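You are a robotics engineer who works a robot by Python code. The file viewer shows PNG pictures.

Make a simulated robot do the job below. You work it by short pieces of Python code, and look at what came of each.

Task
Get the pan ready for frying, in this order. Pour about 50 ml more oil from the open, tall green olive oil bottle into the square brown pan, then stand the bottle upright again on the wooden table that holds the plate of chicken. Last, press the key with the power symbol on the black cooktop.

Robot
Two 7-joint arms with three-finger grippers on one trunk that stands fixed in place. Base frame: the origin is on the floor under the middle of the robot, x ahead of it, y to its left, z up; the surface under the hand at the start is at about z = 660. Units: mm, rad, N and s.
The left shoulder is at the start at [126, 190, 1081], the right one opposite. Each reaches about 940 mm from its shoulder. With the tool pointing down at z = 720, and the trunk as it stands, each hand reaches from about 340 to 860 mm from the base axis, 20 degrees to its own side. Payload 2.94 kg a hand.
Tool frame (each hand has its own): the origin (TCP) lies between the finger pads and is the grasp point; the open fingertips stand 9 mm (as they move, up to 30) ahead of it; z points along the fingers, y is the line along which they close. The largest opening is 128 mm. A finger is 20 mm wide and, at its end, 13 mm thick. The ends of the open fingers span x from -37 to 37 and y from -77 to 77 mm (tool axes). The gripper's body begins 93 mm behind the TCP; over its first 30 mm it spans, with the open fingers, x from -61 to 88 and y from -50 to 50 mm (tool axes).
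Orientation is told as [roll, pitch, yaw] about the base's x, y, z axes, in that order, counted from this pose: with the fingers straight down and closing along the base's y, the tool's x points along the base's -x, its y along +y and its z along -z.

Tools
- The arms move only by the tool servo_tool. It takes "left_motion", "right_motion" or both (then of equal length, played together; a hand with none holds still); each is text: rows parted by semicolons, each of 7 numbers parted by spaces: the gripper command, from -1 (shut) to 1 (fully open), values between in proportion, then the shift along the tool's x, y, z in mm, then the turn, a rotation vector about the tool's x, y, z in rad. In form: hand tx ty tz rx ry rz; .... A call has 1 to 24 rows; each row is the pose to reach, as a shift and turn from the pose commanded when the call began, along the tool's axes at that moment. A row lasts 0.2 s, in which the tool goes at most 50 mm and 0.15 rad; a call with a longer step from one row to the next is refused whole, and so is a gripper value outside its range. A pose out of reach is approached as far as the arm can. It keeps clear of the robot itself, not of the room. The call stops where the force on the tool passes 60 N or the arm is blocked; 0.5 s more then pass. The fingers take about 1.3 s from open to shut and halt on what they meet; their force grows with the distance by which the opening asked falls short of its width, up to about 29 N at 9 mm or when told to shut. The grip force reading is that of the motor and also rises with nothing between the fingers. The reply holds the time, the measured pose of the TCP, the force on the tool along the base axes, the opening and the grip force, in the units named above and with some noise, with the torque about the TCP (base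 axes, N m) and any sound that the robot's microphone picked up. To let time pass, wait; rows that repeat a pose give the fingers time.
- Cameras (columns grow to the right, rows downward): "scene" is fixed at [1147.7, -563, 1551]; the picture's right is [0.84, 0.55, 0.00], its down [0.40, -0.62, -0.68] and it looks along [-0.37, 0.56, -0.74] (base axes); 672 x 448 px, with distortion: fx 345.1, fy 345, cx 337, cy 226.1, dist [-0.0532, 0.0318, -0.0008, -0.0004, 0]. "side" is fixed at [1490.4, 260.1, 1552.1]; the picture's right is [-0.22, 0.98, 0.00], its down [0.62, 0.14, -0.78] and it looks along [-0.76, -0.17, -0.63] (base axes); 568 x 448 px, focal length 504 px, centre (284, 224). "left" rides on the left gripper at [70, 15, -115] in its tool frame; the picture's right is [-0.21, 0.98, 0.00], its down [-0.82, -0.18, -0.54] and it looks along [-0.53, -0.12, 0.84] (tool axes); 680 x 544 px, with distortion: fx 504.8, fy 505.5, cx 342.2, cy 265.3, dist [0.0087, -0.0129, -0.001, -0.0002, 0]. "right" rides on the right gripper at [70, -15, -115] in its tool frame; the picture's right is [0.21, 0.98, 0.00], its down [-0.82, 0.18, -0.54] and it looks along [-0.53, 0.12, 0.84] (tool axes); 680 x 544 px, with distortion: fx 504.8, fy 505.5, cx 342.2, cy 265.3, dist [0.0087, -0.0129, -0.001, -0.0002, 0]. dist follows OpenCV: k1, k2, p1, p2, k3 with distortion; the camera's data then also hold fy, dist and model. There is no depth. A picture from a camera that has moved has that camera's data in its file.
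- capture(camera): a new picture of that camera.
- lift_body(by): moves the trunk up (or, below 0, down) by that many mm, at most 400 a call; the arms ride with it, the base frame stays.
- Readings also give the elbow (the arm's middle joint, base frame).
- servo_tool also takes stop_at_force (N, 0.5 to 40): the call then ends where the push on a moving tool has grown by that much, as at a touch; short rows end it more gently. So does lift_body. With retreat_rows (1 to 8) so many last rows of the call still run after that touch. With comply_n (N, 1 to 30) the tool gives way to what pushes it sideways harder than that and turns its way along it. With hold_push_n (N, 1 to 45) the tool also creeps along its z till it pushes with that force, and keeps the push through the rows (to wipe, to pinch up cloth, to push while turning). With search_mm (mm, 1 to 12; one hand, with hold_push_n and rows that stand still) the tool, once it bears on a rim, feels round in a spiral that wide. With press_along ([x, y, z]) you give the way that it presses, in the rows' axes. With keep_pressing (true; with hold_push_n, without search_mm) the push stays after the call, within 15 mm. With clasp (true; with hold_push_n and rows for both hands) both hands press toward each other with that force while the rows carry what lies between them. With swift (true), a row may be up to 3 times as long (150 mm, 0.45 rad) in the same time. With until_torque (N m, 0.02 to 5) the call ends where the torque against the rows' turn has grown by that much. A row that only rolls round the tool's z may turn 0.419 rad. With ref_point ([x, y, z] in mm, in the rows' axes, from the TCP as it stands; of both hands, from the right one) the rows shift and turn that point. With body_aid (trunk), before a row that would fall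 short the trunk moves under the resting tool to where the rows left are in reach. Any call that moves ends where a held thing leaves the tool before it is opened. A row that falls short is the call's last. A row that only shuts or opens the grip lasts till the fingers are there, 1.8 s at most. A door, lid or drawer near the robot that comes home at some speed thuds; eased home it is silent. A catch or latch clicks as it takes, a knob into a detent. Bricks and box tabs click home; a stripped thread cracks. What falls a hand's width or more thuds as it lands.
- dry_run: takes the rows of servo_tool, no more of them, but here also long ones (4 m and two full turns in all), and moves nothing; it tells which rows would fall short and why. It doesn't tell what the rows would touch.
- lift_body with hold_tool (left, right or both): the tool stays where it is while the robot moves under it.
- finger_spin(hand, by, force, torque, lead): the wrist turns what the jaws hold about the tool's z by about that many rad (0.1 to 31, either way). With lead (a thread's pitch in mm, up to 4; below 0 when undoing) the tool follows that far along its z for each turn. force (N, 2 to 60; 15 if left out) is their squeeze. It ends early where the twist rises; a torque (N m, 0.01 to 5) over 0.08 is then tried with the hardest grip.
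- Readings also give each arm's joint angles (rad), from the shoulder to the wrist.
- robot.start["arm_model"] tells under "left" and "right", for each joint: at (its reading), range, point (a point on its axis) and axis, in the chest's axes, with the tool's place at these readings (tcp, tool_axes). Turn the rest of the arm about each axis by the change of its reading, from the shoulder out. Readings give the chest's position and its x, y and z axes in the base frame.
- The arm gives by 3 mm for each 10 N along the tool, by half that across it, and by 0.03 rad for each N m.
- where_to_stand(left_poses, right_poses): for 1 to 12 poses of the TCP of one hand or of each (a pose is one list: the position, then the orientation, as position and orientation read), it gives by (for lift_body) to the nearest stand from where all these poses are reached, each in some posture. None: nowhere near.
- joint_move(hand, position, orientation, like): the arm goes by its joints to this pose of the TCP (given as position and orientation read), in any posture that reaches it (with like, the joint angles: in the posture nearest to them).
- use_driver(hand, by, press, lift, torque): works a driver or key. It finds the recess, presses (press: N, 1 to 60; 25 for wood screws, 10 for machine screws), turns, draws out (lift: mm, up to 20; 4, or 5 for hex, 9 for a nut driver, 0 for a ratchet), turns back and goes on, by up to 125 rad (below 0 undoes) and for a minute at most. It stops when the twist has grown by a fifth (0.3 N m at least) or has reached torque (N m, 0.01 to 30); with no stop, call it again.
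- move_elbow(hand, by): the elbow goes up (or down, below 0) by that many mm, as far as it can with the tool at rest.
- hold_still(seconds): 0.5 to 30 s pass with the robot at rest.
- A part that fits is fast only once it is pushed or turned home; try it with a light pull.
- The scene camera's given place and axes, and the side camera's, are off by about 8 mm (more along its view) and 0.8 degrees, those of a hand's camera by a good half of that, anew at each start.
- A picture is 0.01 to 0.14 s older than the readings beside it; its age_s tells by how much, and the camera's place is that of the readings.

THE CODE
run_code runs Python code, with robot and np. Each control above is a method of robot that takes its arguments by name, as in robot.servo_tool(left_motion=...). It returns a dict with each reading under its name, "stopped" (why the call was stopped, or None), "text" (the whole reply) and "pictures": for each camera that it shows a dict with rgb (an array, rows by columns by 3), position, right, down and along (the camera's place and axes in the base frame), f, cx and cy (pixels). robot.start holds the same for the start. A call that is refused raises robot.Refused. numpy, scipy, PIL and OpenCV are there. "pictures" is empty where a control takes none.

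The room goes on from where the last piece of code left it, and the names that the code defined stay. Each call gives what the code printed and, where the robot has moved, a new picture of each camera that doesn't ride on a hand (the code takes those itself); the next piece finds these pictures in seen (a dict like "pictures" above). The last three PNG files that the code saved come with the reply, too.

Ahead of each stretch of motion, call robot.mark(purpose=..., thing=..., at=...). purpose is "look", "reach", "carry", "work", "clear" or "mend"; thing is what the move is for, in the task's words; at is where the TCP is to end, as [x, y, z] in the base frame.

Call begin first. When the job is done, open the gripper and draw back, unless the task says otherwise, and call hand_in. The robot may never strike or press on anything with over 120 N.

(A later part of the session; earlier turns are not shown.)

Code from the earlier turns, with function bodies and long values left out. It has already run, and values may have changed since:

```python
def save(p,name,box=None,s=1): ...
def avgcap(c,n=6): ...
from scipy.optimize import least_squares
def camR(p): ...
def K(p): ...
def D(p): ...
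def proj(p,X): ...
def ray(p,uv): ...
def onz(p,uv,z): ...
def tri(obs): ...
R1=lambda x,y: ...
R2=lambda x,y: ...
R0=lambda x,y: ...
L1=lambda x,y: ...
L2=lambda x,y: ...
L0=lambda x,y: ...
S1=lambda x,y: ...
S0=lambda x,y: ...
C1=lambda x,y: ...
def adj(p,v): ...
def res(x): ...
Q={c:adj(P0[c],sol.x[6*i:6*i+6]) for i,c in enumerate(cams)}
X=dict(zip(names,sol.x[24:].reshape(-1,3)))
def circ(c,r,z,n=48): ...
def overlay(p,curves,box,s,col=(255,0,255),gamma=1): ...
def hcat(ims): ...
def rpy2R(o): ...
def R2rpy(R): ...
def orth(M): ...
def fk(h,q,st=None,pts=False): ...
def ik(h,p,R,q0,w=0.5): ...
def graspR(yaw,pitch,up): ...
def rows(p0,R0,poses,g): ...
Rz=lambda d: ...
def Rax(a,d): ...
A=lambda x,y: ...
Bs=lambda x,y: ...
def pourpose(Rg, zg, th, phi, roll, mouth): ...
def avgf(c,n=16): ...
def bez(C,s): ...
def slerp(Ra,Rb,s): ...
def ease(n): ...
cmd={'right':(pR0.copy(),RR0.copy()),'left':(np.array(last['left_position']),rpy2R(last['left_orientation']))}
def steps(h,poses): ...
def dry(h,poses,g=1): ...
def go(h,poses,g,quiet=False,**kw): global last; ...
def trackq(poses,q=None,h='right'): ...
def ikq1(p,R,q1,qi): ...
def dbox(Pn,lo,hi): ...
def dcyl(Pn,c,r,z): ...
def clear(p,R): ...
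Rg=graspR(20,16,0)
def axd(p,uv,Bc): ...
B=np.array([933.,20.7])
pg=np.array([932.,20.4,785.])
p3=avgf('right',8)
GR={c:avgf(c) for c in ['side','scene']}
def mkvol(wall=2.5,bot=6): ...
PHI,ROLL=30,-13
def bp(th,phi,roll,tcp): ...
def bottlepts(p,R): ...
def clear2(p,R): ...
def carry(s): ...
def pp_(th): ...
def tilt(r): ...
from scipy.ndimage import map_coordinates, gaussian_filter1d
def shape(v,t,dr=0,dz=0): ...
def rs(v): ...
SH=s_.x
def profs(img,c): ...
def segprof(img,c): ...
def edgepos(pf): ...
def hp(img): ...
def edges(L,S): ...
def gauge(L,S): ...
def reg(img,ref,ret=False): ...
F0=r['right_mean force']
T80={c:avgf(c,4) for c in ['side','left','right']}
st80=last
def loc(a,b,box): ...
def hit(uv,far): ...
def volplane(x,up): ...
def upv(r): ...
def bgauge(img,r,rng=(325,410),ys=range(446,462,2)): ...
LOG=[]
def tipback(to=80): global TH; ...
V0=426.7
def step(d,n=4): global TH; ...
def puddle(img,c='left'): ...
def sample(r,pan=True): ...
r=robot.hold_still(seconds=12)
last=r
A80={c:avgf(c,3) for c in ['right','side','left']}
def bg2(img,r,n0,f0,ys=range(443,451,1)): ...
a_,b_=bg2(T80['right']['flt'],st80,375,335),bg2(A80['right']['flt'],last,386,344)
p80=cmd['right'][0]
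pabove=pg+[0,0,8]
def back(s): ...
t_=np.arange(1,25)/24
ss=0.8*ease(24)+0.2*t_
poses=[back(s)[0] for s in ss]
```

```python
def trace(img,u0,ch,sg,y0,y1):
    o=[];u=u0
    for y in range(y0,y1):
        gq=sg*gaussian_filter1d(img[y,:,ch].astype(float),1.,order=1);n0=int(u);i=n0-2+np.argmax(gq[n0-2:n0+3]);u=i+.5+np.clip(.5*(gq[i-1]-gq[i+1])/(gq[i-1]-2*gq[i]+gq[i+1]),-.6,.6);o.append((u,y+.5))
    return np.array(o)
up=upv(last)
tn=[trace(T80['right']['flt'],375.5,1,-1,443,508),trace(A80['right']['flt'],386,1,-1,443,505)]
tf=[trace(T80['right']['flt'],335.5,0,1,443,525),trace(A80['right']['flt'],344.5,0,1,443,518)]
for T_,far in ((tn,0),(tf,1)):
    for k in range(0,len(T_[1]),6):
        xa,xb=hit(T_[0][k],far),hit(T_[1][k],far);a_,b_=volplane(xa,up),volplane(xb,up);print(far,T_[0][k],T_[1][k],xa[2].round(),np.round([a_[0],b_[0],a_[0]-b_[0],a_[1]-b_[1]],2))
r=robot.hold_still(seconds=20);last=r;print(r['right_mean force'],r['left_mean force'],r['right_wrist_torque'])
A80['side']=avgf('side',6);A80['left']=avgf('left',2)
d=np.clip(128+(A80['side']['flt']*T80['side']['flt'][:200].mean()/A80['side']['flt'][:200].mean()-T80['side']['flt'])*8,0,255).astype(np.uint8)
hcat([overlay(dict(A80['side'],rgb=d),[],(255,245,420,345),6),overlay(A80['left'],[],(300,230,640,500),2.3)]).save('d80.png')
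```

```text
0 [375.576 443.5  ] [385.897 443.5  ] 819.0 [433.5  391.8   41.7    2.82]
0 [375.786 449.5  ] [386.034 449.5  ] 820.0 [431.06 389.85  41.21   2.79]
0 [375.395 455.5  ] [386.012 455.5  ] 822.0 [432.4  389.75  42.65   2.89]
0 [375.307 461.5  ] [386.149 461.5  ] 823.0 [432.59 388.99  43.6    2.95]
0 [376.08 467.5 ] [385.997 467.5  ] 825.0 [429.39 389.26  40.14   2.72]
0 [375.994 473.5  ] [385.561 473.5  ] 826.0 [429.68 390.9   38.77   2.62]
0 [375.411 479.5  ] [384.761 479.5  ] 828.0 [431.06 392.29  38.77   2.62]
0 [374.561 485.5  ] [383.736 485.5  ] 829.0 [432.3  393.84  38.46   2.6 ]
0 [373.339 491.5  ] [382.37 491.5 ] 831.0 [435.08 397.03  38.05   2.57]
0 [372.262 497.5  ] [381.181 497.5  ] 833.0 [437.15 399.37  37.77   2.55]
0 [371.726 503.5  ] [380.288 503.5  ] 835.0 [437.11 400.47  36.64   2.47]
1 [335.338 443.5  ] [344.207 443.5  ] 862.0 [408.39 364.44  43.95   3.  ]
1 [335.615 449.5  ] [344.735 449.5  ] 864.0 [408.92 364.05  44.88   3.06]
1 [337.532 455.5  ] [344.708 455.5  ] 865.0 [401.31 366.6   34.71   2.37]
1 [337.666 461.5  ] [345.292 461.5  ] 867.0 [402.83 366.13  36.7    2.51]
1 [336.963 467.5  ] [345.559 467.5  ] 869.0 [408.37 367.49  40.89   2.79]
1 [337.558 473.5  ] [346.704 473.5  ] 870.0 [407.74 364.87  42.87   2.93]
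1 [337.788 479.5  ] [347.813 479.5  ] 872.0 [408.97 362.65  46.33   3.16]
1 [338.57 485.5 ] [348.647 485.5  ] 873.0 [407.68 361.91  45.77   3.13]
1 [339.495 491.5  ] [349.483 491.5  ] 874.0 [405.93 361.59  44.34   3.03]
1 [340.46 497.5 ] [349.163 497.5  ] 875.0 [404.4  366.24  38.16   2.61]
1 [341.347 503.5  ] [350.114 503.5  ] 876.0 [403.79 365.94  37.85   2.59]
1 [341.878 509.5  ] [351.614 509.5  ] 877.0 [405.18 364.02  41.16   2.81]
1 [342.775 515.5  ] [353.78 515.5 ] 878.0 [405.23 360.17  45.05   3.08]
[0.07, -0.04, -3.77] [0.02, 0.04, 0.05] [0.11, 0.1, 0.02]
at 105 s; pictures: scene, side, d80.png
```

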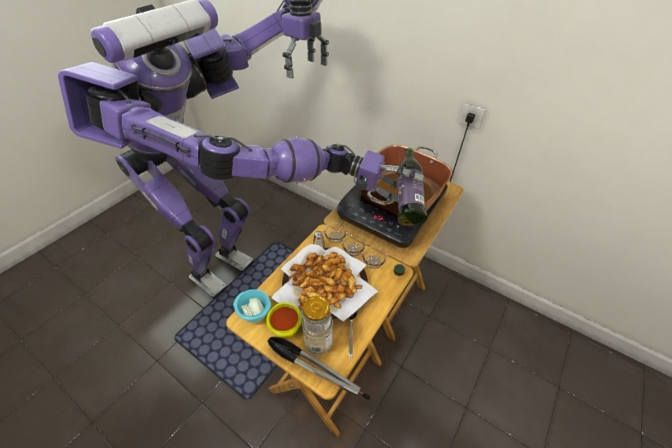

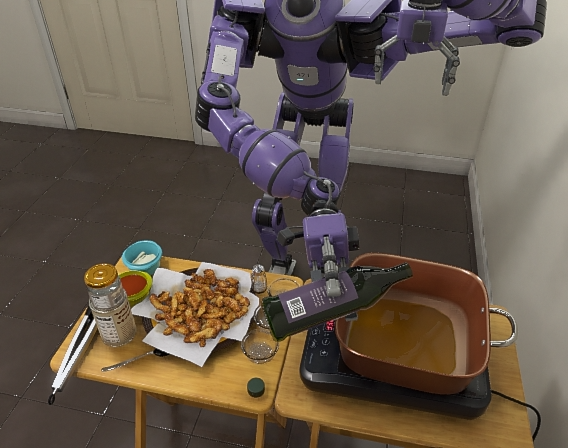

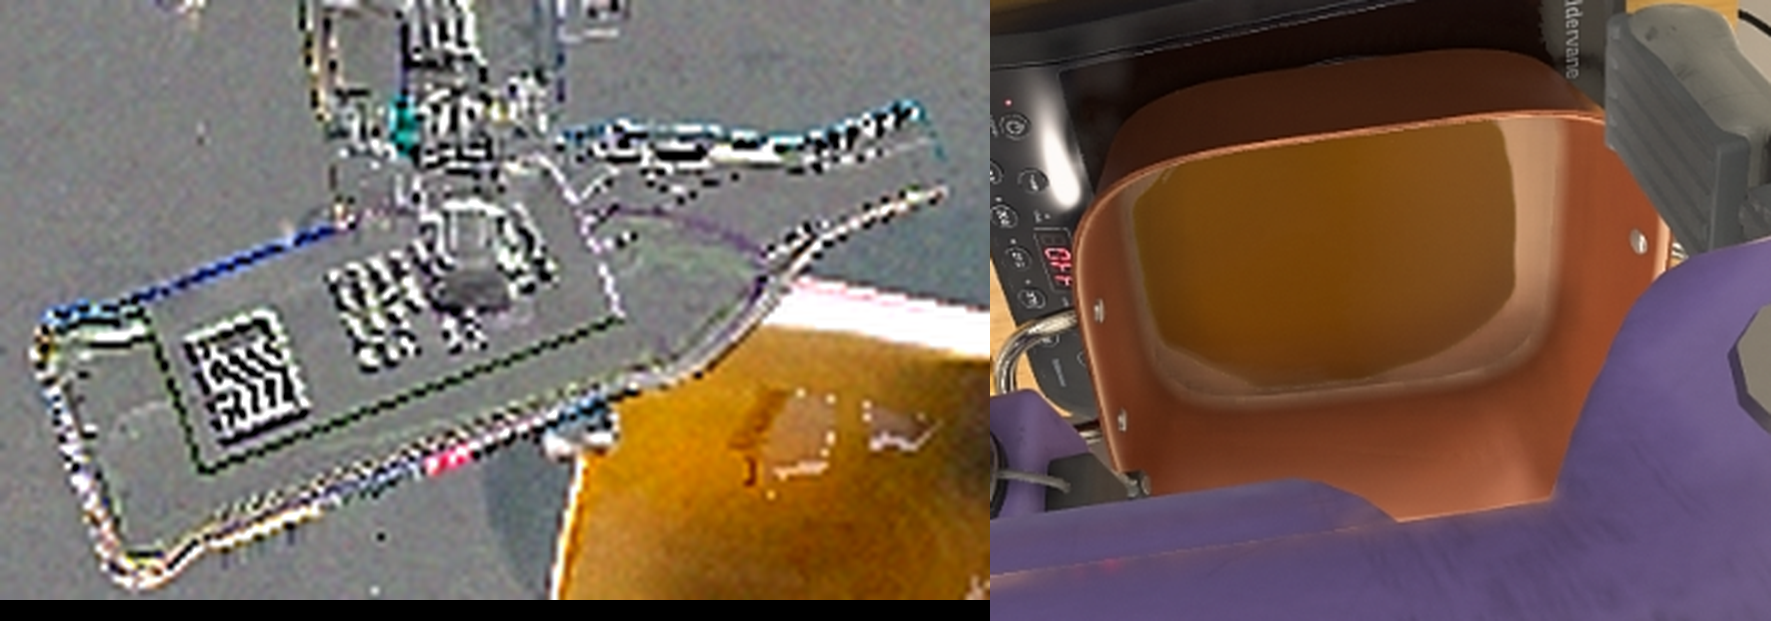

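```python
def drops(img):
    a=img[412:440,430:470].astype(float);return int((a[...,1]/(a[...,0]+1)>0.62).sum())
print([drops(x['left']['rgb']) for x in LOG])
robot.mark(purpose='work',thing='olive oil bottle',at=pp_(88.6)[0].tolist())
try:
    r=go('right',[pp_(80+8.6*(1-(1-s)**1.3)) for s in ease(13)],-1,quiet=True);TH=88.6
    t_on=None;tprev=r['time_s']-.4
    for i in range(14):
        v=sample(r);n=drops(LOG[-1]['left']['rgb']);print('  drops',n)
        if n>2 and t_on is None: t_on=(tprev+r['time_s'])/2
        tprev=r['time_s']
        if v>60 or (t_on and r['time_s']-t_on>2.5): break
        if t_on is None and i>=2 and i%2==0: r=step(.2,3)
        else: r=robot.hold_still(seconds=.5);last=r
finally:
    r=tipback(80)
print(t_on,r['time_s'],r['stopped'])
r=robot.hold_still(seconds=15);last=r;print(r['right_mean force'],tilt(r))
B80={c:avgf(c,3) for c in ['right','left']}
hcat([overlay(B80['left'],[],(300,230,640,500),3),overlay(B80['right'],[],(290,400,460,544),5.6,gamma=.7)]).save('g90.png')
up=upv(last)
tn2=trace(B80['right']['flt'],387.5,1,-1,443,503);tf2=trace(B80['right']['flt'],346,0,1,443,516)
for T0,T1,far in ((tn[0],tn2,0),(tf[0],tf2,1)):
    dv=[volplane(hit(T0[k],far),upv(st80))[0]-volplane(hit(T1[k],far),up)[0] for k in range(0,len(T1),5)];print(np.round(dv),np.mean(dv))
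```

```text
[27, 28, 27, 39, 53, 45, 43, 45, 54, 42, 44, 56, 30, 45, 44, 30, 29, 42, 45, 85, 46, 51, 58, 57, 63, 55, 56]
107.8 th 88.81 bottle 52.1 head 5.66 [355.7 301.9 388.6 360.6] [797.18 355.69 103.36] None
  drops 35
108.5 th 88.81 bottle 53.2 head 5.59 [355.9 302.1 387.6 359.4] [789.39 356.13 102.03] [0.1, 0.12, -3.55]
  drops 55
109.2 th 88.81 bottle 55.2 head 5.47 [356.3 302.6 386.5 356.4] [788.1  357.1  101.62] [-0.31, -0.18, -3.78]
  drops 61
109.9 th 88.81 bottle 56.2 head 5.41 [356.4 303.  386.3 354.7] [791.81 355.79 103.8 ] [-0.1, -0.05, -3.41]
  drops 71
110.6 th 88.81 bottle 58.7 head 5.26 [356.9 303.3 383.8 352.3] [782.38 355.03 102.65] [0.1, -0.09, -2.92]
  drops 56
107.6 111.9 None
[-0.01, -0.02, -3.63] 80.15972353409444
[56. 70. 70. 71. 71. 69. 66. 68. 68. 73. 74. 76.] 69.2575046727129
[53. 53. 48. 44. 51. 53. 52. 55. 54. 54. 53. 51. 51. 55. 54.] 51.91801653742943
at 127 s; pictures: scene, side, g90.png
```

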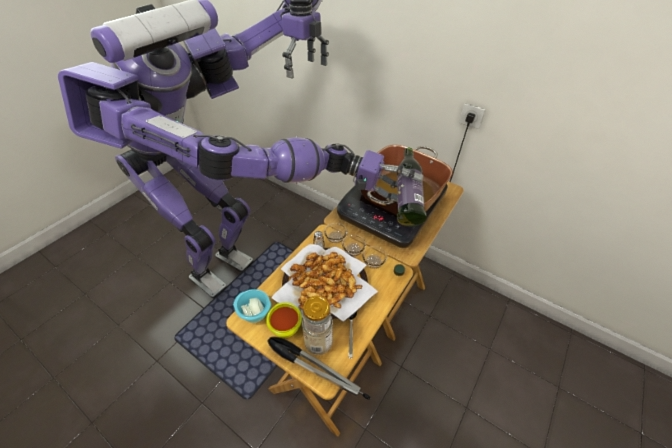

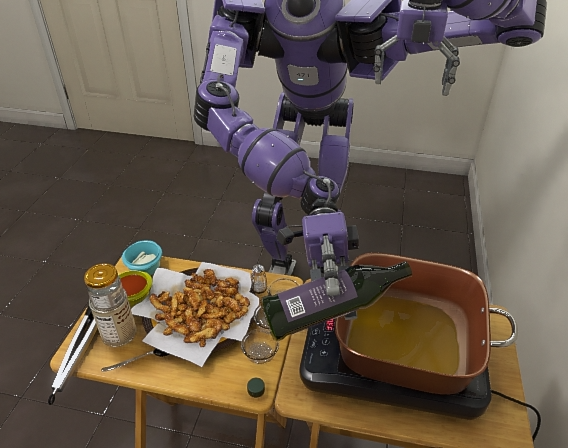

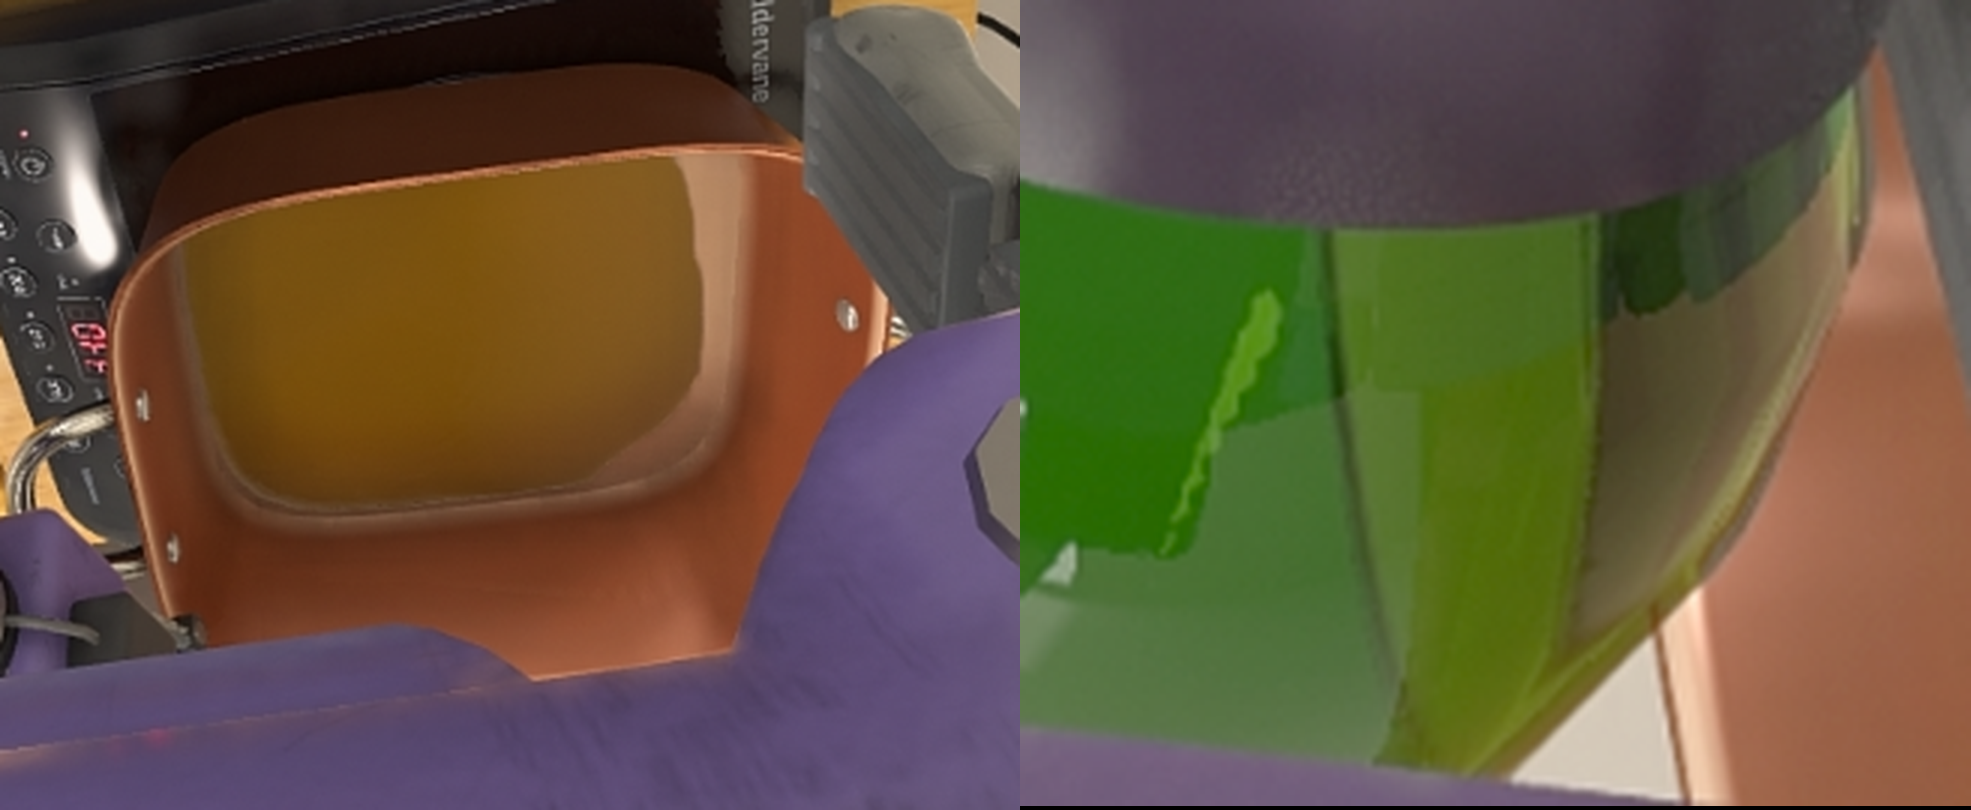

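```python
p80=cmd['right'][0];pabove=pg+[0,0,7]
poses=[back(s)[0] for s in ss]
t=dry('right',poses,-1);print(t)
assert 'every row' in t
robot.mark(purpose='carry',thing='olive oil bottle',at=pg.tolist())
r=go('right',poses,-1,quiet=True);print(r['stopped'],r['right_position'],r['right_wrist_force'],tilt(r))
if not r['stopped']:
    r=go('right',[(pg+[0,0,dz],Rg) for dz in (4.5,2.5,1,0,-.7)],-1,stop_at_force=5);print(tilt(r))
pr=avgf('right',2);print(loc(pr['flt'],p3['flt'],(240,320,440,390)))
hcat([overlay(avgf('side',3),[],(150,220,320,420),4),overlay(GR['side'],[],(150,220,320,420),4)]).save('down.png')
```

```text
every row is in reach
None [931.9, 19.9, 792.3] [0.2, -0.3, -3.0] 0.11566377568133952
time_s: 133.8
left_position: [429.3, 300.5, 1102.8]
left_orientation: [0.0, 0.0, -0.001]
left_wrist_force: [0.5, 0.3, -0.9]
left_wrist_torque: [0.02, -0.03, -0.04]
left_grip_width: 128.1
left_gripper_force: 0.1
left_joint angles: [1.974, 1.813, -0.658, 2.065, 2.135, -2.005, 0.937]
left_elbow: [234.6, 520.0, 1182.3]
right_position: [931.5, 18.4, 784.0]
right_orientation: [-0.001, -1.292, 0.349]
right_wrist_force: [0.1, 0.4, -2.9]
right_wrist_torque: [0.0, -0.01, -0.01]
right_grip_width: 72.2
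right_gripper_force: 29.1
right_joint angles: [1.58, 0.538, -0.869, 0.97, -0.024, -0.363, 1.084]
right_elbow: [438.3, -245.8, 897.7]
right joints allow a turn about the tool's z of: [4.189, -0.349]
trunk travel left (down, up): [-283.0, 264.0]
chest position: [77.3, -0.1, 1082.6]
chest axes: [[0.8154, 0.0, -0.5789], [0.0, 1.0, 0.0], [0.5789, 0.0, 0.8154]]
stops so far: 1
err [-0.5 -2.  -0.3] [-0.    -0.001 -0.001]
0.11566377568133952
[ 0.142 -0.46 ]
at 134 s; pictures: scene, side, down.png
```

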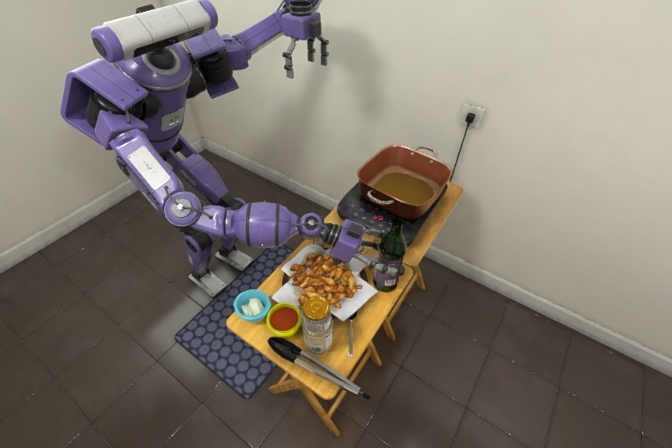

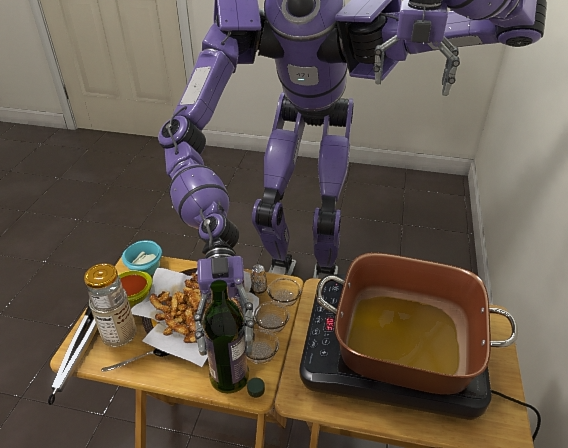

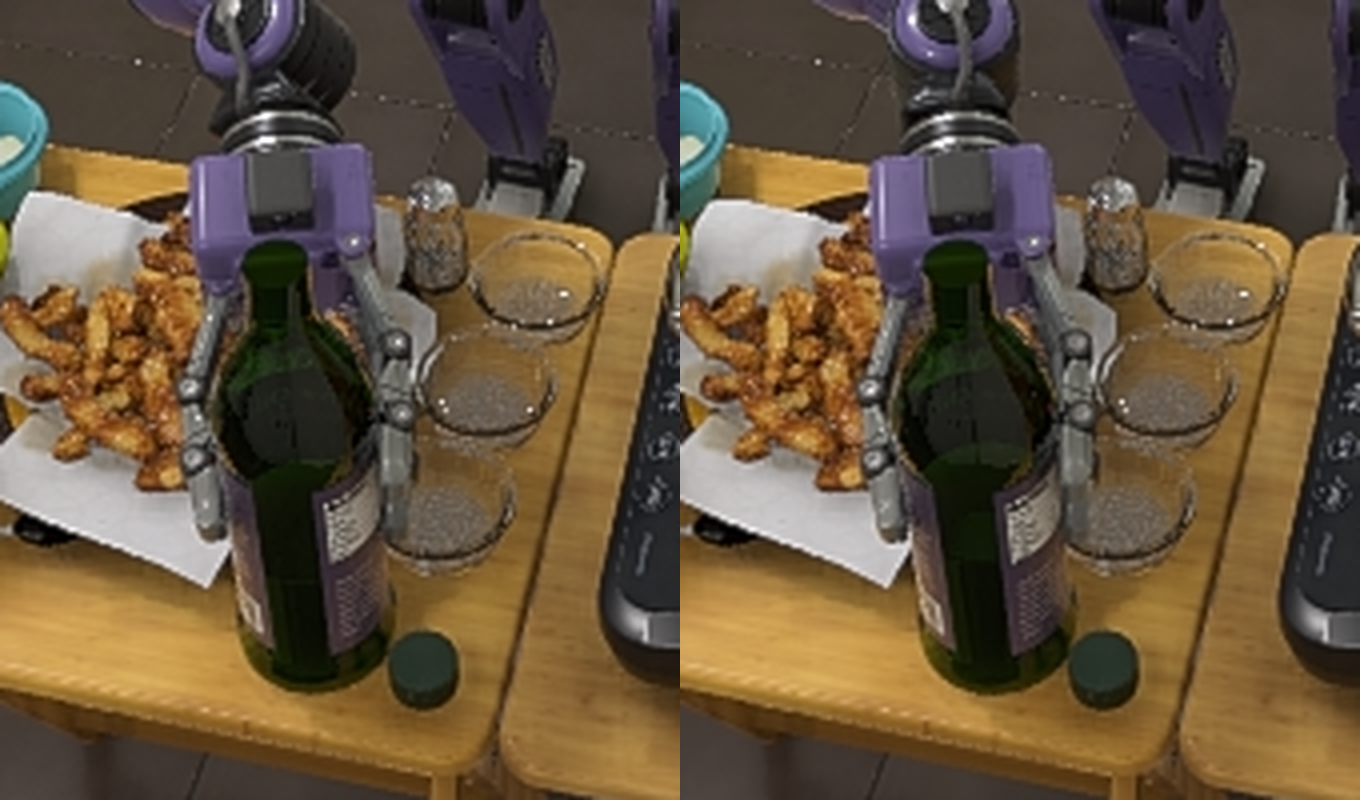

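```python
AF={c:avgf(c,10) for c in ['side','scene']}
def levelz(img,c,ang,rad=35.5):
    zs=np.arange(730,772,.25);t=np.radians(np.arange(*ang,1.))
    Xs=np.stack([np.tile(934.6+rad*np.cos(t),(len(zs),1)),np.tile(20.7+rad*np.sin(t),(len(zs),1)),np.repeat(zs[:,None],len(t),1)],-1)
    uv=proj(Q[c],Xs.reshape(-1,3))-.5;g=map_coordinates(img[...,1]-img[...,2],[uv[:,1],uv[:,0]],order=1).reshape(len(zs),-1).mean(1)
    return zs[np.argmin(gaussian_filter1d(g,5,order=1))]
z0,z1=levelz(GR['side']['flt'],'side',(180,230)),levelz(AF['side']['flt'],'side',(180,230));print(z0,z1,(z0-z1)*np.pi*35.8**2/1000,(z0-z1)*np.pi*34.5**2/1000)
hcat([overlay(GR['side'],[],(40,230,320,420),3.3),overlay(AF['side'],[],(40,230,320,420),3.3)]).save('cmp.png')
for uv in [(700,695),(620,745),(580,830),(610,915),(700,960)]: print('handle',onz(Q['left'],L1(*uv)[1],803).round())
for uv in [(860,135),(790,165),(775,250),(830,310)]: print('handle s',onz(Q['side'],S1(*uv)[1],803).round())
from scipy.spatial import cKDTree
t=np.radians(np.arange(0,360,1.));PAN=np.vstack([shape(SH,t,dr=10+(z-723)/89*16,dz=z-SH[5]) for z in np.arange(723,816,4)])
t=np.linspace(0,np.pi,40);HAN=np.c_[799-42*np.cos(t),224-54*np.sin(t)**.7,np.full(40,802)]
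kP,kH=cKDTree(PAN),cKDTree(np.nan_to_num(HAN))
def handpts(op=0):
    pts=[]
    for z in np.arange(30,-95,-6):
        yo=np.interp(-z,[-30,0,35,93],[13+op/2,20+op/2,30+op/2*.9,48])
        pts+=[[x,y,z] for x in(-37,-17,17,37) for y in(yo,yo-15)]+[[x,-yo,z] for x in(-10,10)]
    for z in(-93,-110,-130,-160):
        pts+=[[x,y,z] for x in np.arange(-42,43,12) for y in(-50,-25,0,25,50)]+[[-61,y,z] for y in(-20,0,20)]+[[90,y,z] for y in(-35,-15,5)]
    return np.array(pts,float)
KEY=X['power'].copy();TIP=np.array([36,3,30.])
def keyR(xz,yz,yaw):
    a=np.arcsin(-xz);x=np.array([-np.cos(a),0,xz]);z0=np.array([np.sin(a),0,-np.cos(a)]);b=np.arcsin(yz/np.cos(a));y=np.cos(b)*np.array([0,1,0])-np.sin(b)*z0
    return Rz(yaw)@np.c_[x,y,np.cross(x,y)]
for xz in(-.45,-.55,-.65):
  for yaw in(-15,0,10):
    R=keyR(xz,.33,yaw);p=KEY-R@TIP;Pn=p+handpts()@R.T
    print(xz,yaw,p.round(),R[:,2],kP.query(Pn)[0].min().round(),(kH.query(Pn)[0].min()-6).round())
```

```text
758.5 744.75 55.36287361751881 51.41510901910971
handle [754. 212. 803.]
handle [766. 190. 803.]
handle [791. 174. 803.]
handle [821. 174. 803.]
handle [841. 191. 803.]
handle s [755. 196. 803.]
handle s [775. 175. 803.]
handle s [814. 177. 803.]
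handle s [836. 198. 803.]
-0.45 -15 [714. 180. 752.] [ 0.5    0.249 -0.83 ] 32.0 18.0
-0.45 0 [718. 185. 752.] [ 0.418  0.37  -0.83 ] 25.0 16.0
-0.45 10 [720. 188. 752.] [ 0.348  0.437 -0.83 ] 14.0 16.0
-0.55 -15 [709. 180. 753.] [ 0.59   0.251 -0.767] 33.0 23.0
-0.55 0 [714. 184. 753.] [ 0.505  0.395 -0.767] 24.0 21.0
-0.55 10 [716. 187. 753.] [ 0.429  0.477 -0.767] 14.0 21.0
-0.65 -15 [704. 180. 754.] [ 0.678  0.268 -0.685] 35.0 27.0
-0.65 0 [709. 183. 754.] [ 0.586  0.434 -0.685] 23.0 26.0
-0.65 10 [711. 185. 754.] [ 0.501  0.529 -0.685] 14.0 26.0
at 134 s; pictures: cmp.png
```

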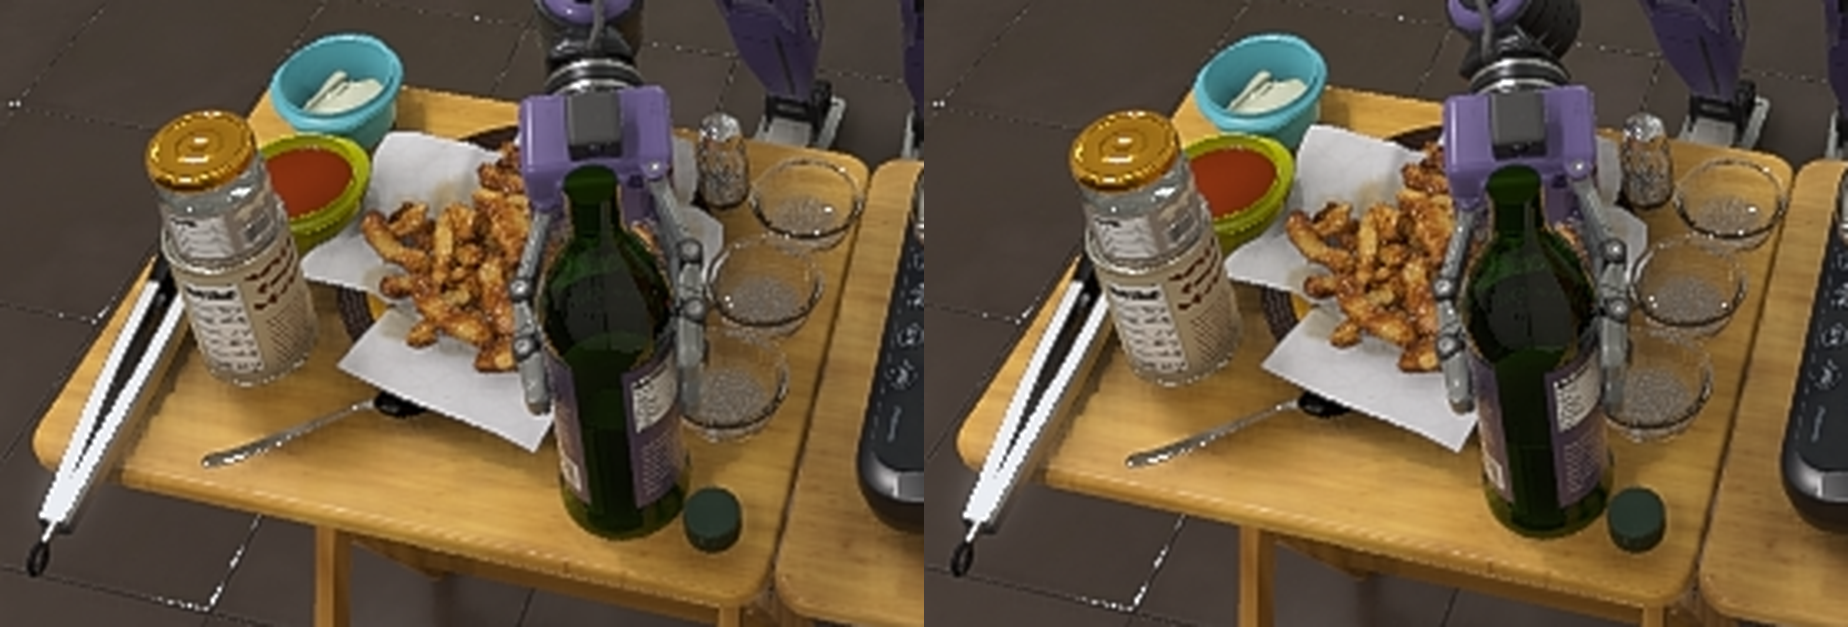

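```python
Rk=keyR(-.6,.33,-8);pk=KEY-Rk@TIP;phov=pk-30*Rk[:,2];print(pk,phov,Rk)
prel=pg+[0,-.5,-1.8]
def tokey(s):
    p=bez([prel,prel-130*Rg[:,2],[715,-30,850],phov-95*Rk[:,2]+[20,-50,-15],phov],s);w=np.clip((s-.13)/.82,0,1);w=w*w*(3-2*w)
    return p,slerp(Rg,Rk,w)
sv=ease(20);poses=[tokey(s) for s in sv]
gs=np.clip(1-(np.arange(20)-6)/3.5,-1,1)
for i,(p,R) in enumerate(poses):
    op=64*(1+gs[max(0,i-3)]);Pn=p+handpts(op)@R.T
    print(i,p.round(),round(op),'pan',kP.query(Pn)[0].min().round(),(kH.query(Pn)[0].min()-6).round(),'bottle',round(dcyl(Pn,B,38,928)),'minz',Pn[:,2].min().round())
print(steps('right',poses),dry('right',poses+[(pk,Rk),(pk-[0,0,8],Rk)]));print(trackq(poses)[::3])
```

```text
[709.117 181.595 754.007] [691.157 171.622 775.87 ] [[-0.792 -0.118  0.599]
 [ 0.111  0.937  0.332]
 [-0.6    0.33  -0.729]]
0 [929.  19. 784.] 128 pan 118.0 93.0 bottle 25 minz 723.0
1 [919.  15. 787.] 128 pan 120.0 92.0 bottle 24 minz 726.0
2 [904.  10. 792.] 128 pan 123.0 91.0 bottle 24 minz 731.0
3 [884.   5. 798.] 128 pan 127.0 91.0 bottle 27 minz 737.0
4 [862.  -0. 804.] 128 pan 131.0 91.0 bottle 37 minz 743.0
5 [836.  -4. 811.] 128 pan 136.0 90.0 bottle 55 minz 752.0
6 [810.  -5. 818.] 128 pan 139.0 88.0 bottle 72 minz 761.0
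7 [784.  -2. 823.] 128 pan 138.0 86.0 bottle 89 minz 772.0
8 [759.   6. 827.] 128 pan 133.0 84.0 bottle 106 minz 782.0
9 [737.  18. 828.] 128 pan 123.0 83.0 bottle 122 minz 792.0
10 [717.  34. 828.] 110 pan 117.0 83.0 bottle 137 minz 789.0
11 [702.  53. 825.] 91 pan 108.0 79.0 bottle 153 minz 784.0
12 [691.  75. 820.] 73 pan 95.0 70.0 bottle 168 minz 779.0
13 [684.  96. 813.] 55 pan 83.0 60.0 bottle 183 minz 773.0
14 [682. 117. 805.] 37 pan 71.0 49.0 bottle 196 minz 765.0
15 [682. 136. 796.] 18 pan 62.0 40.0 bottle 203 minz 754.0
16 [684. 151. 788.] 0 pan 57.0 34.0 bottle 204 minz 744.0
17 [687. 162. 782.] 0 pan 47.0 29.0 bottle 208 minz 737.0
18 [690. 169. 777.] 0 pan 41.0 27.0 bottle 210 minz 733.0
19 [691. 172. 776.] 0 pan 38.0 26.0 bottle 211 minz 731.0
(np.float64(26.987948157687), 0.09403913451986907) every row is in reach
[[ 1.57   0.543 -0.867  0.99  -0.029 -0.372  1.085]
 [ 1.475  0.657 -0.849  1.282 -0.025 -0.519  1.092]
 [ 1.383  0.787 -0.832  1.646  0.049 -0.753  1.103]
 [ 1.396  0.813 -0.821  1.887  0.274 -1.065  1.14 ]
 [ 1.463  0.683 -0.816  1.893  0.45  -1.296  1.222]
 [ 1.514  0.527 -0.846  1.753  0.478 -1.338  1.272]
 [ 1.538  0.443 -0.877  1.633  0.445 -1.293  1.277]]
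at 134 s; pictures: scene, side
```

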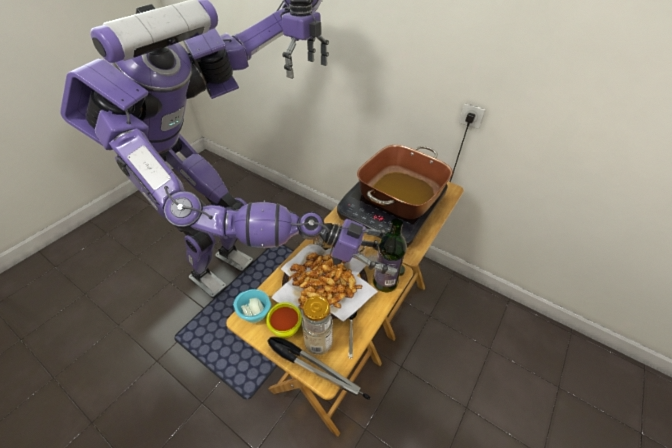

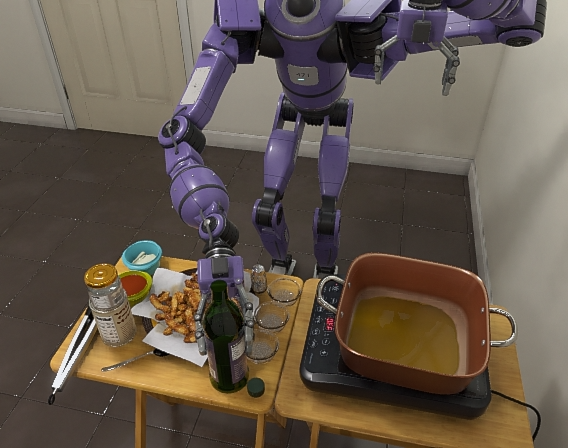

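```python
robot.mark(purpose='clear',thing='olive oil bottle',at=prel.tolist())
r=go('right',[(prel,Rg),(prel,Rg)],[-1,1],quiet=True);print(r['stopped'],r['right_grip_width'],r['right_wrist_force'],[l for l in r['text'].split('\n') if 'sound' in l.lower() or 'heard' in l.lower()])
assert r['right_grip_width']>115
robot.mark(purpose='reach',thing='power key on the cooktop',at=phov.tolist())
r=go('right',poses,gs)
K1={c:avgf(c,4) for c in ['right','left','side']}
pm,Rm=np.array(r['right_position']),rpy2R(r['right_orientation'])
marks=[[X[n]] for n in('power','led','timer','k150')]+[[pm+Rm@TIP]]
overlay(K1['right'],marks,(0,0,680,544),2,gamma=.7).save('k1.png')
hcat([overlay(K1['left'],marks,(200,200,400,400),4.5,gamma=.7),overlay(K1['side'],marks,(190,210,390,410),4.5)]).save('k2.png')
```

```text
None 127.8 [-0.1, -0.1, -0.2] []
time_s: 140.0
left_position: [428.9, 300.5, 1103.0]
left_orientation: [0.0, 0.0, -0.001]
left_wrist_force: [-0.1, 0.8, -0.4]
left_wrist_torque: [-0.01, 0.03, 0.01]
left_grip_width: 128.1
left_gripper_force: 0.0
left_joint angles: [1.976, 1.813, -0.656, 2.065, 2.136, -2.005, 0.937]
left_elbow: [234.6, 520.0, 1182.3]
right_position: [690.2, 170.9, 775.3]
right_orientation: [0.422, -0.646, -0.136]
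right_wrist_force: [0.9, 0.3, 0.2]
right_wrist_torque: [-0.01, -0.04, 0.0]
right_grip_width: 0.0
right_gripper_force: 0.0
right_joint angles: [1.543, 0.44, -0.883, 1.625, 0.442, -1.29, 1.279]
right_elbow: [427.4, -213.8, 876.5]
right joints allow a turn about the tool's z of: [2.618, -0.175]
trunk travel left (down, up): [-283.0, 264.0]
chest position: [77.0, -0.0, 1082.3]
chest axes: [[0.8154, 0.0, -0.5789], [0.0, 1.0, -0.0001], [0.5789, 0.0, 0.8154]]
stops so far: 1
err [-0.957 -0.722 -0.57 ] [-0.003 -0.002  0.002]
at 141 s; pictures: scene, side, k1.png, k2.png
```

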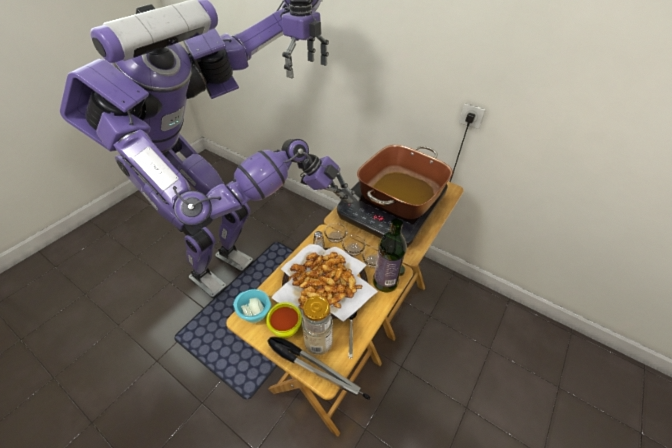

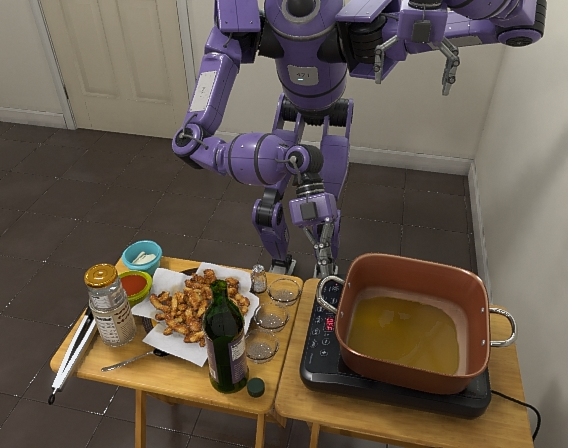

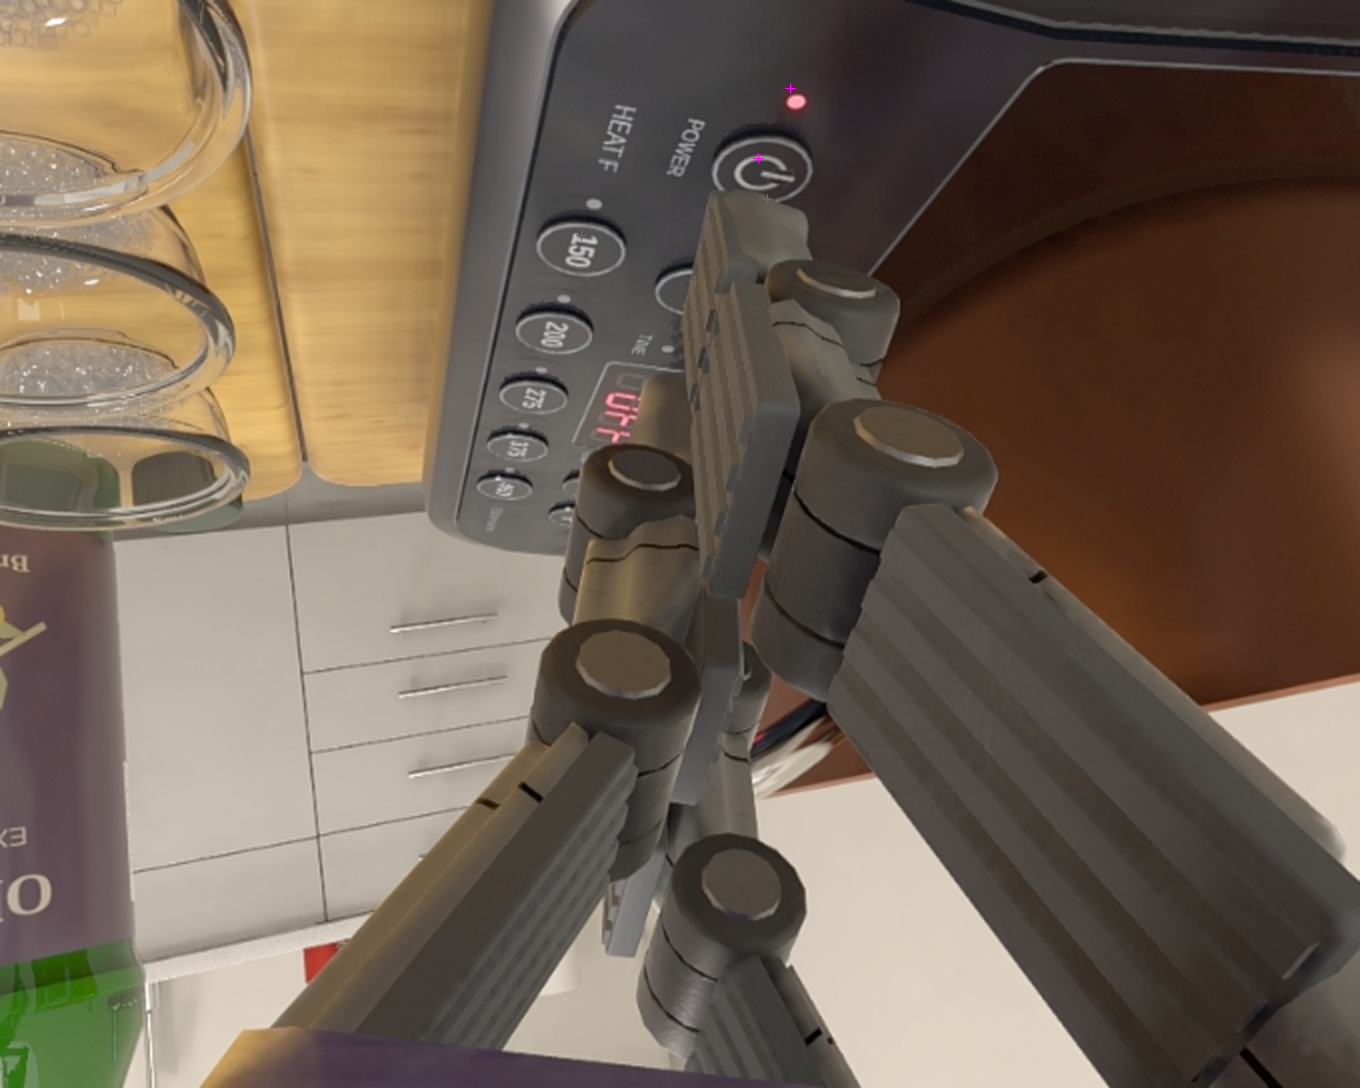

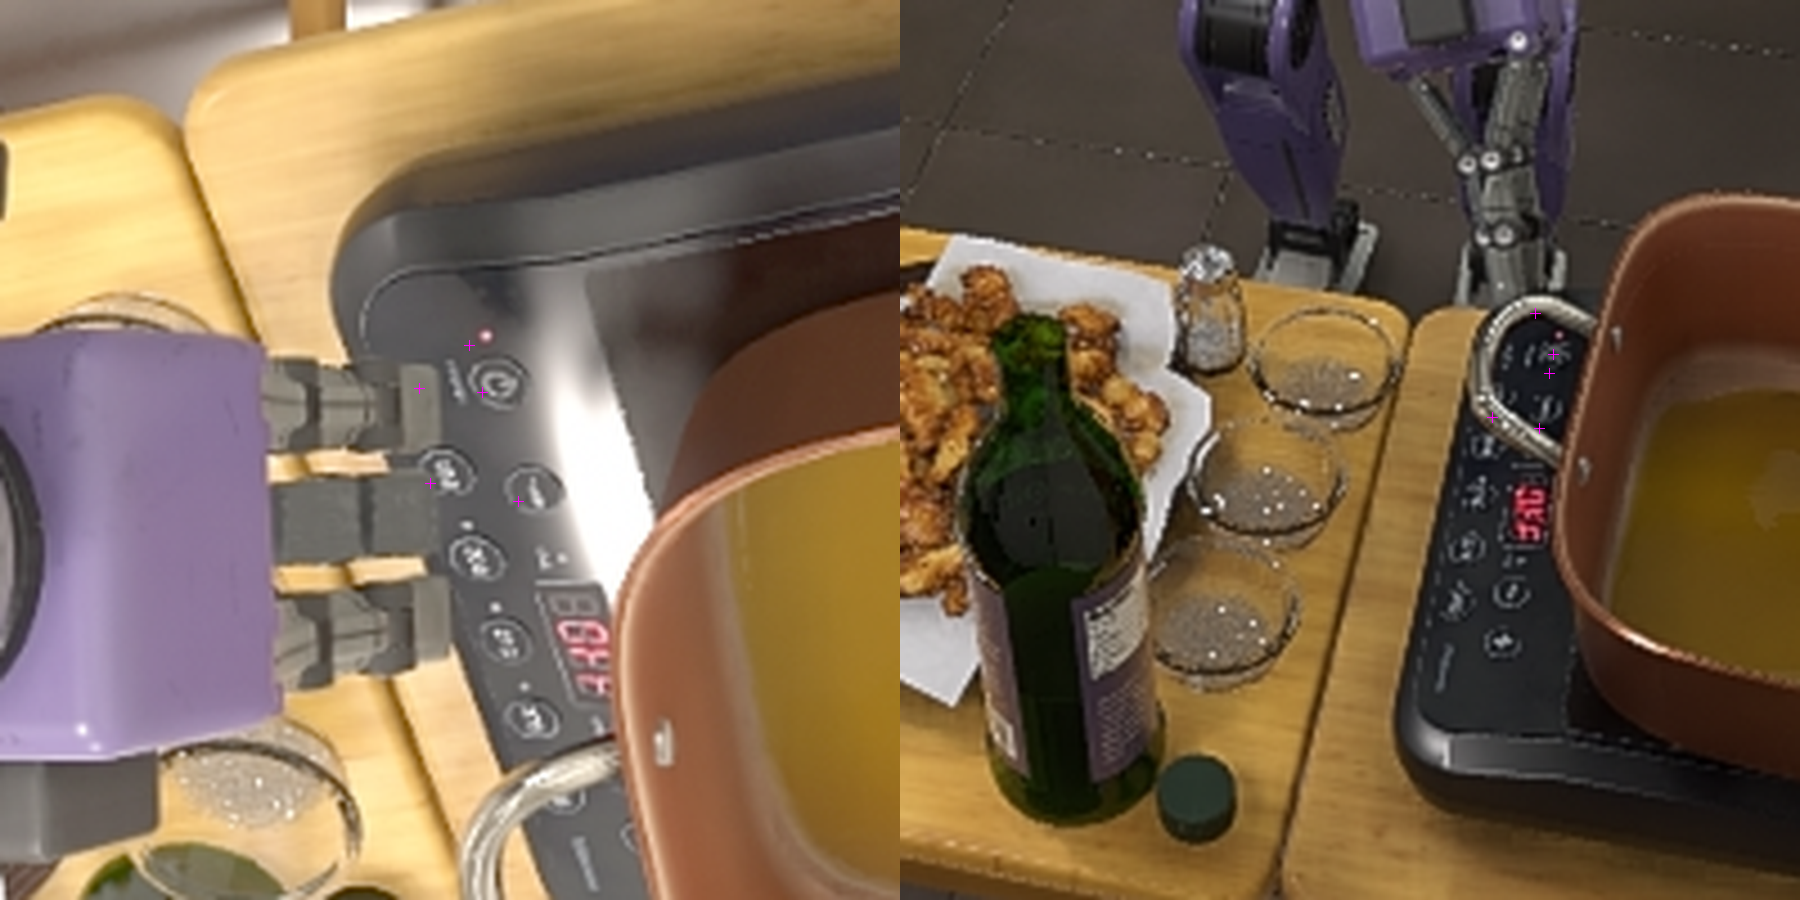

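```python
kr=K1['right']
obs={'power':(762,174),'led':(796,102),'k150':(581,250),'k200':(554,333),'k275':(533,398),'k375':(517,447),'k450':(504,488)}
s_=least_squares(lambda v:np.r_[np.ravel([proj(adj(kr,v),X[n])[0]-np.array(uv)/2 for n,uv in obs.items()]),v[:3]/4,v[3:]/.006],np.zeros(6),x_scale=[1,1,1,.002,.002,.002]);print(s_.x,s_.fun.round(1))
ka=adj(kr,s_.x);dist=np.linalg.norm(X['power']-ka['position']);kpos=ka['position']+ray(ka,np.array(obs['power'])/2)*dist;print(dist,kpos)
def ontool(p,uv,zt):
    o=Rm.T@(kr['position']-pm);d=Rm.T@ray(p,uv);t=(zt-o[2])/d[2];return p['position']+ray(p,uv)*t
for uv in [(714,192),(737,192),(762,194),(806,215)]:
    x=ontool(ka,np.array(uv)/2,29);print(uv,x,Rm.T@(x-pm),kpos-x)
print('tri tip',tri([(ka,(714/2,192/2)),(Q['left'],(200+437/4.5,200+367/4.5))]))
print('key dia',np.linalg.norm(ray(ka,(356,87))-ray(ka,(406.5,86)))*dist)
overlay(kr,[],(310,30,450,170),8,gamma=.7).save('k3.png')
```

```text
[ 1.35   1.006 -4.386  0.    -0.003 -0.001] [ 0.1 -0.6 -0.4  0.8  0.1 -0.3  0.3 -0.5  0.2 -1.   0.1  0.7 -0.4  0.9  0.3  0.3 -1.1  0.1 -0.4 -0.1]
177.30114259120373 [698.318 198.359 711.672]
(714, 192) [681.599 180.95  727.026] [36.953 -5.331 33.338] [ 16.719  17.408 -15.354]
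(737, 192) [680.671 183.982 727.642] [37.645 -2.176 33.338] [ 17.647  14.377 -15.969]
(762, 194) [679.865 187.313 728.493] [38.131  1.322 33.338] [ 18.453  11.045 -16.821]
(806, 215) [680.213 193.575 731.627] [36.647  8.174 33.338] [ 18.105   4.784 -19.955]
tri tip [684.911 184.399 722.456]
key dia 16.587564690239525
at 141 s; pictures: k3.png
```

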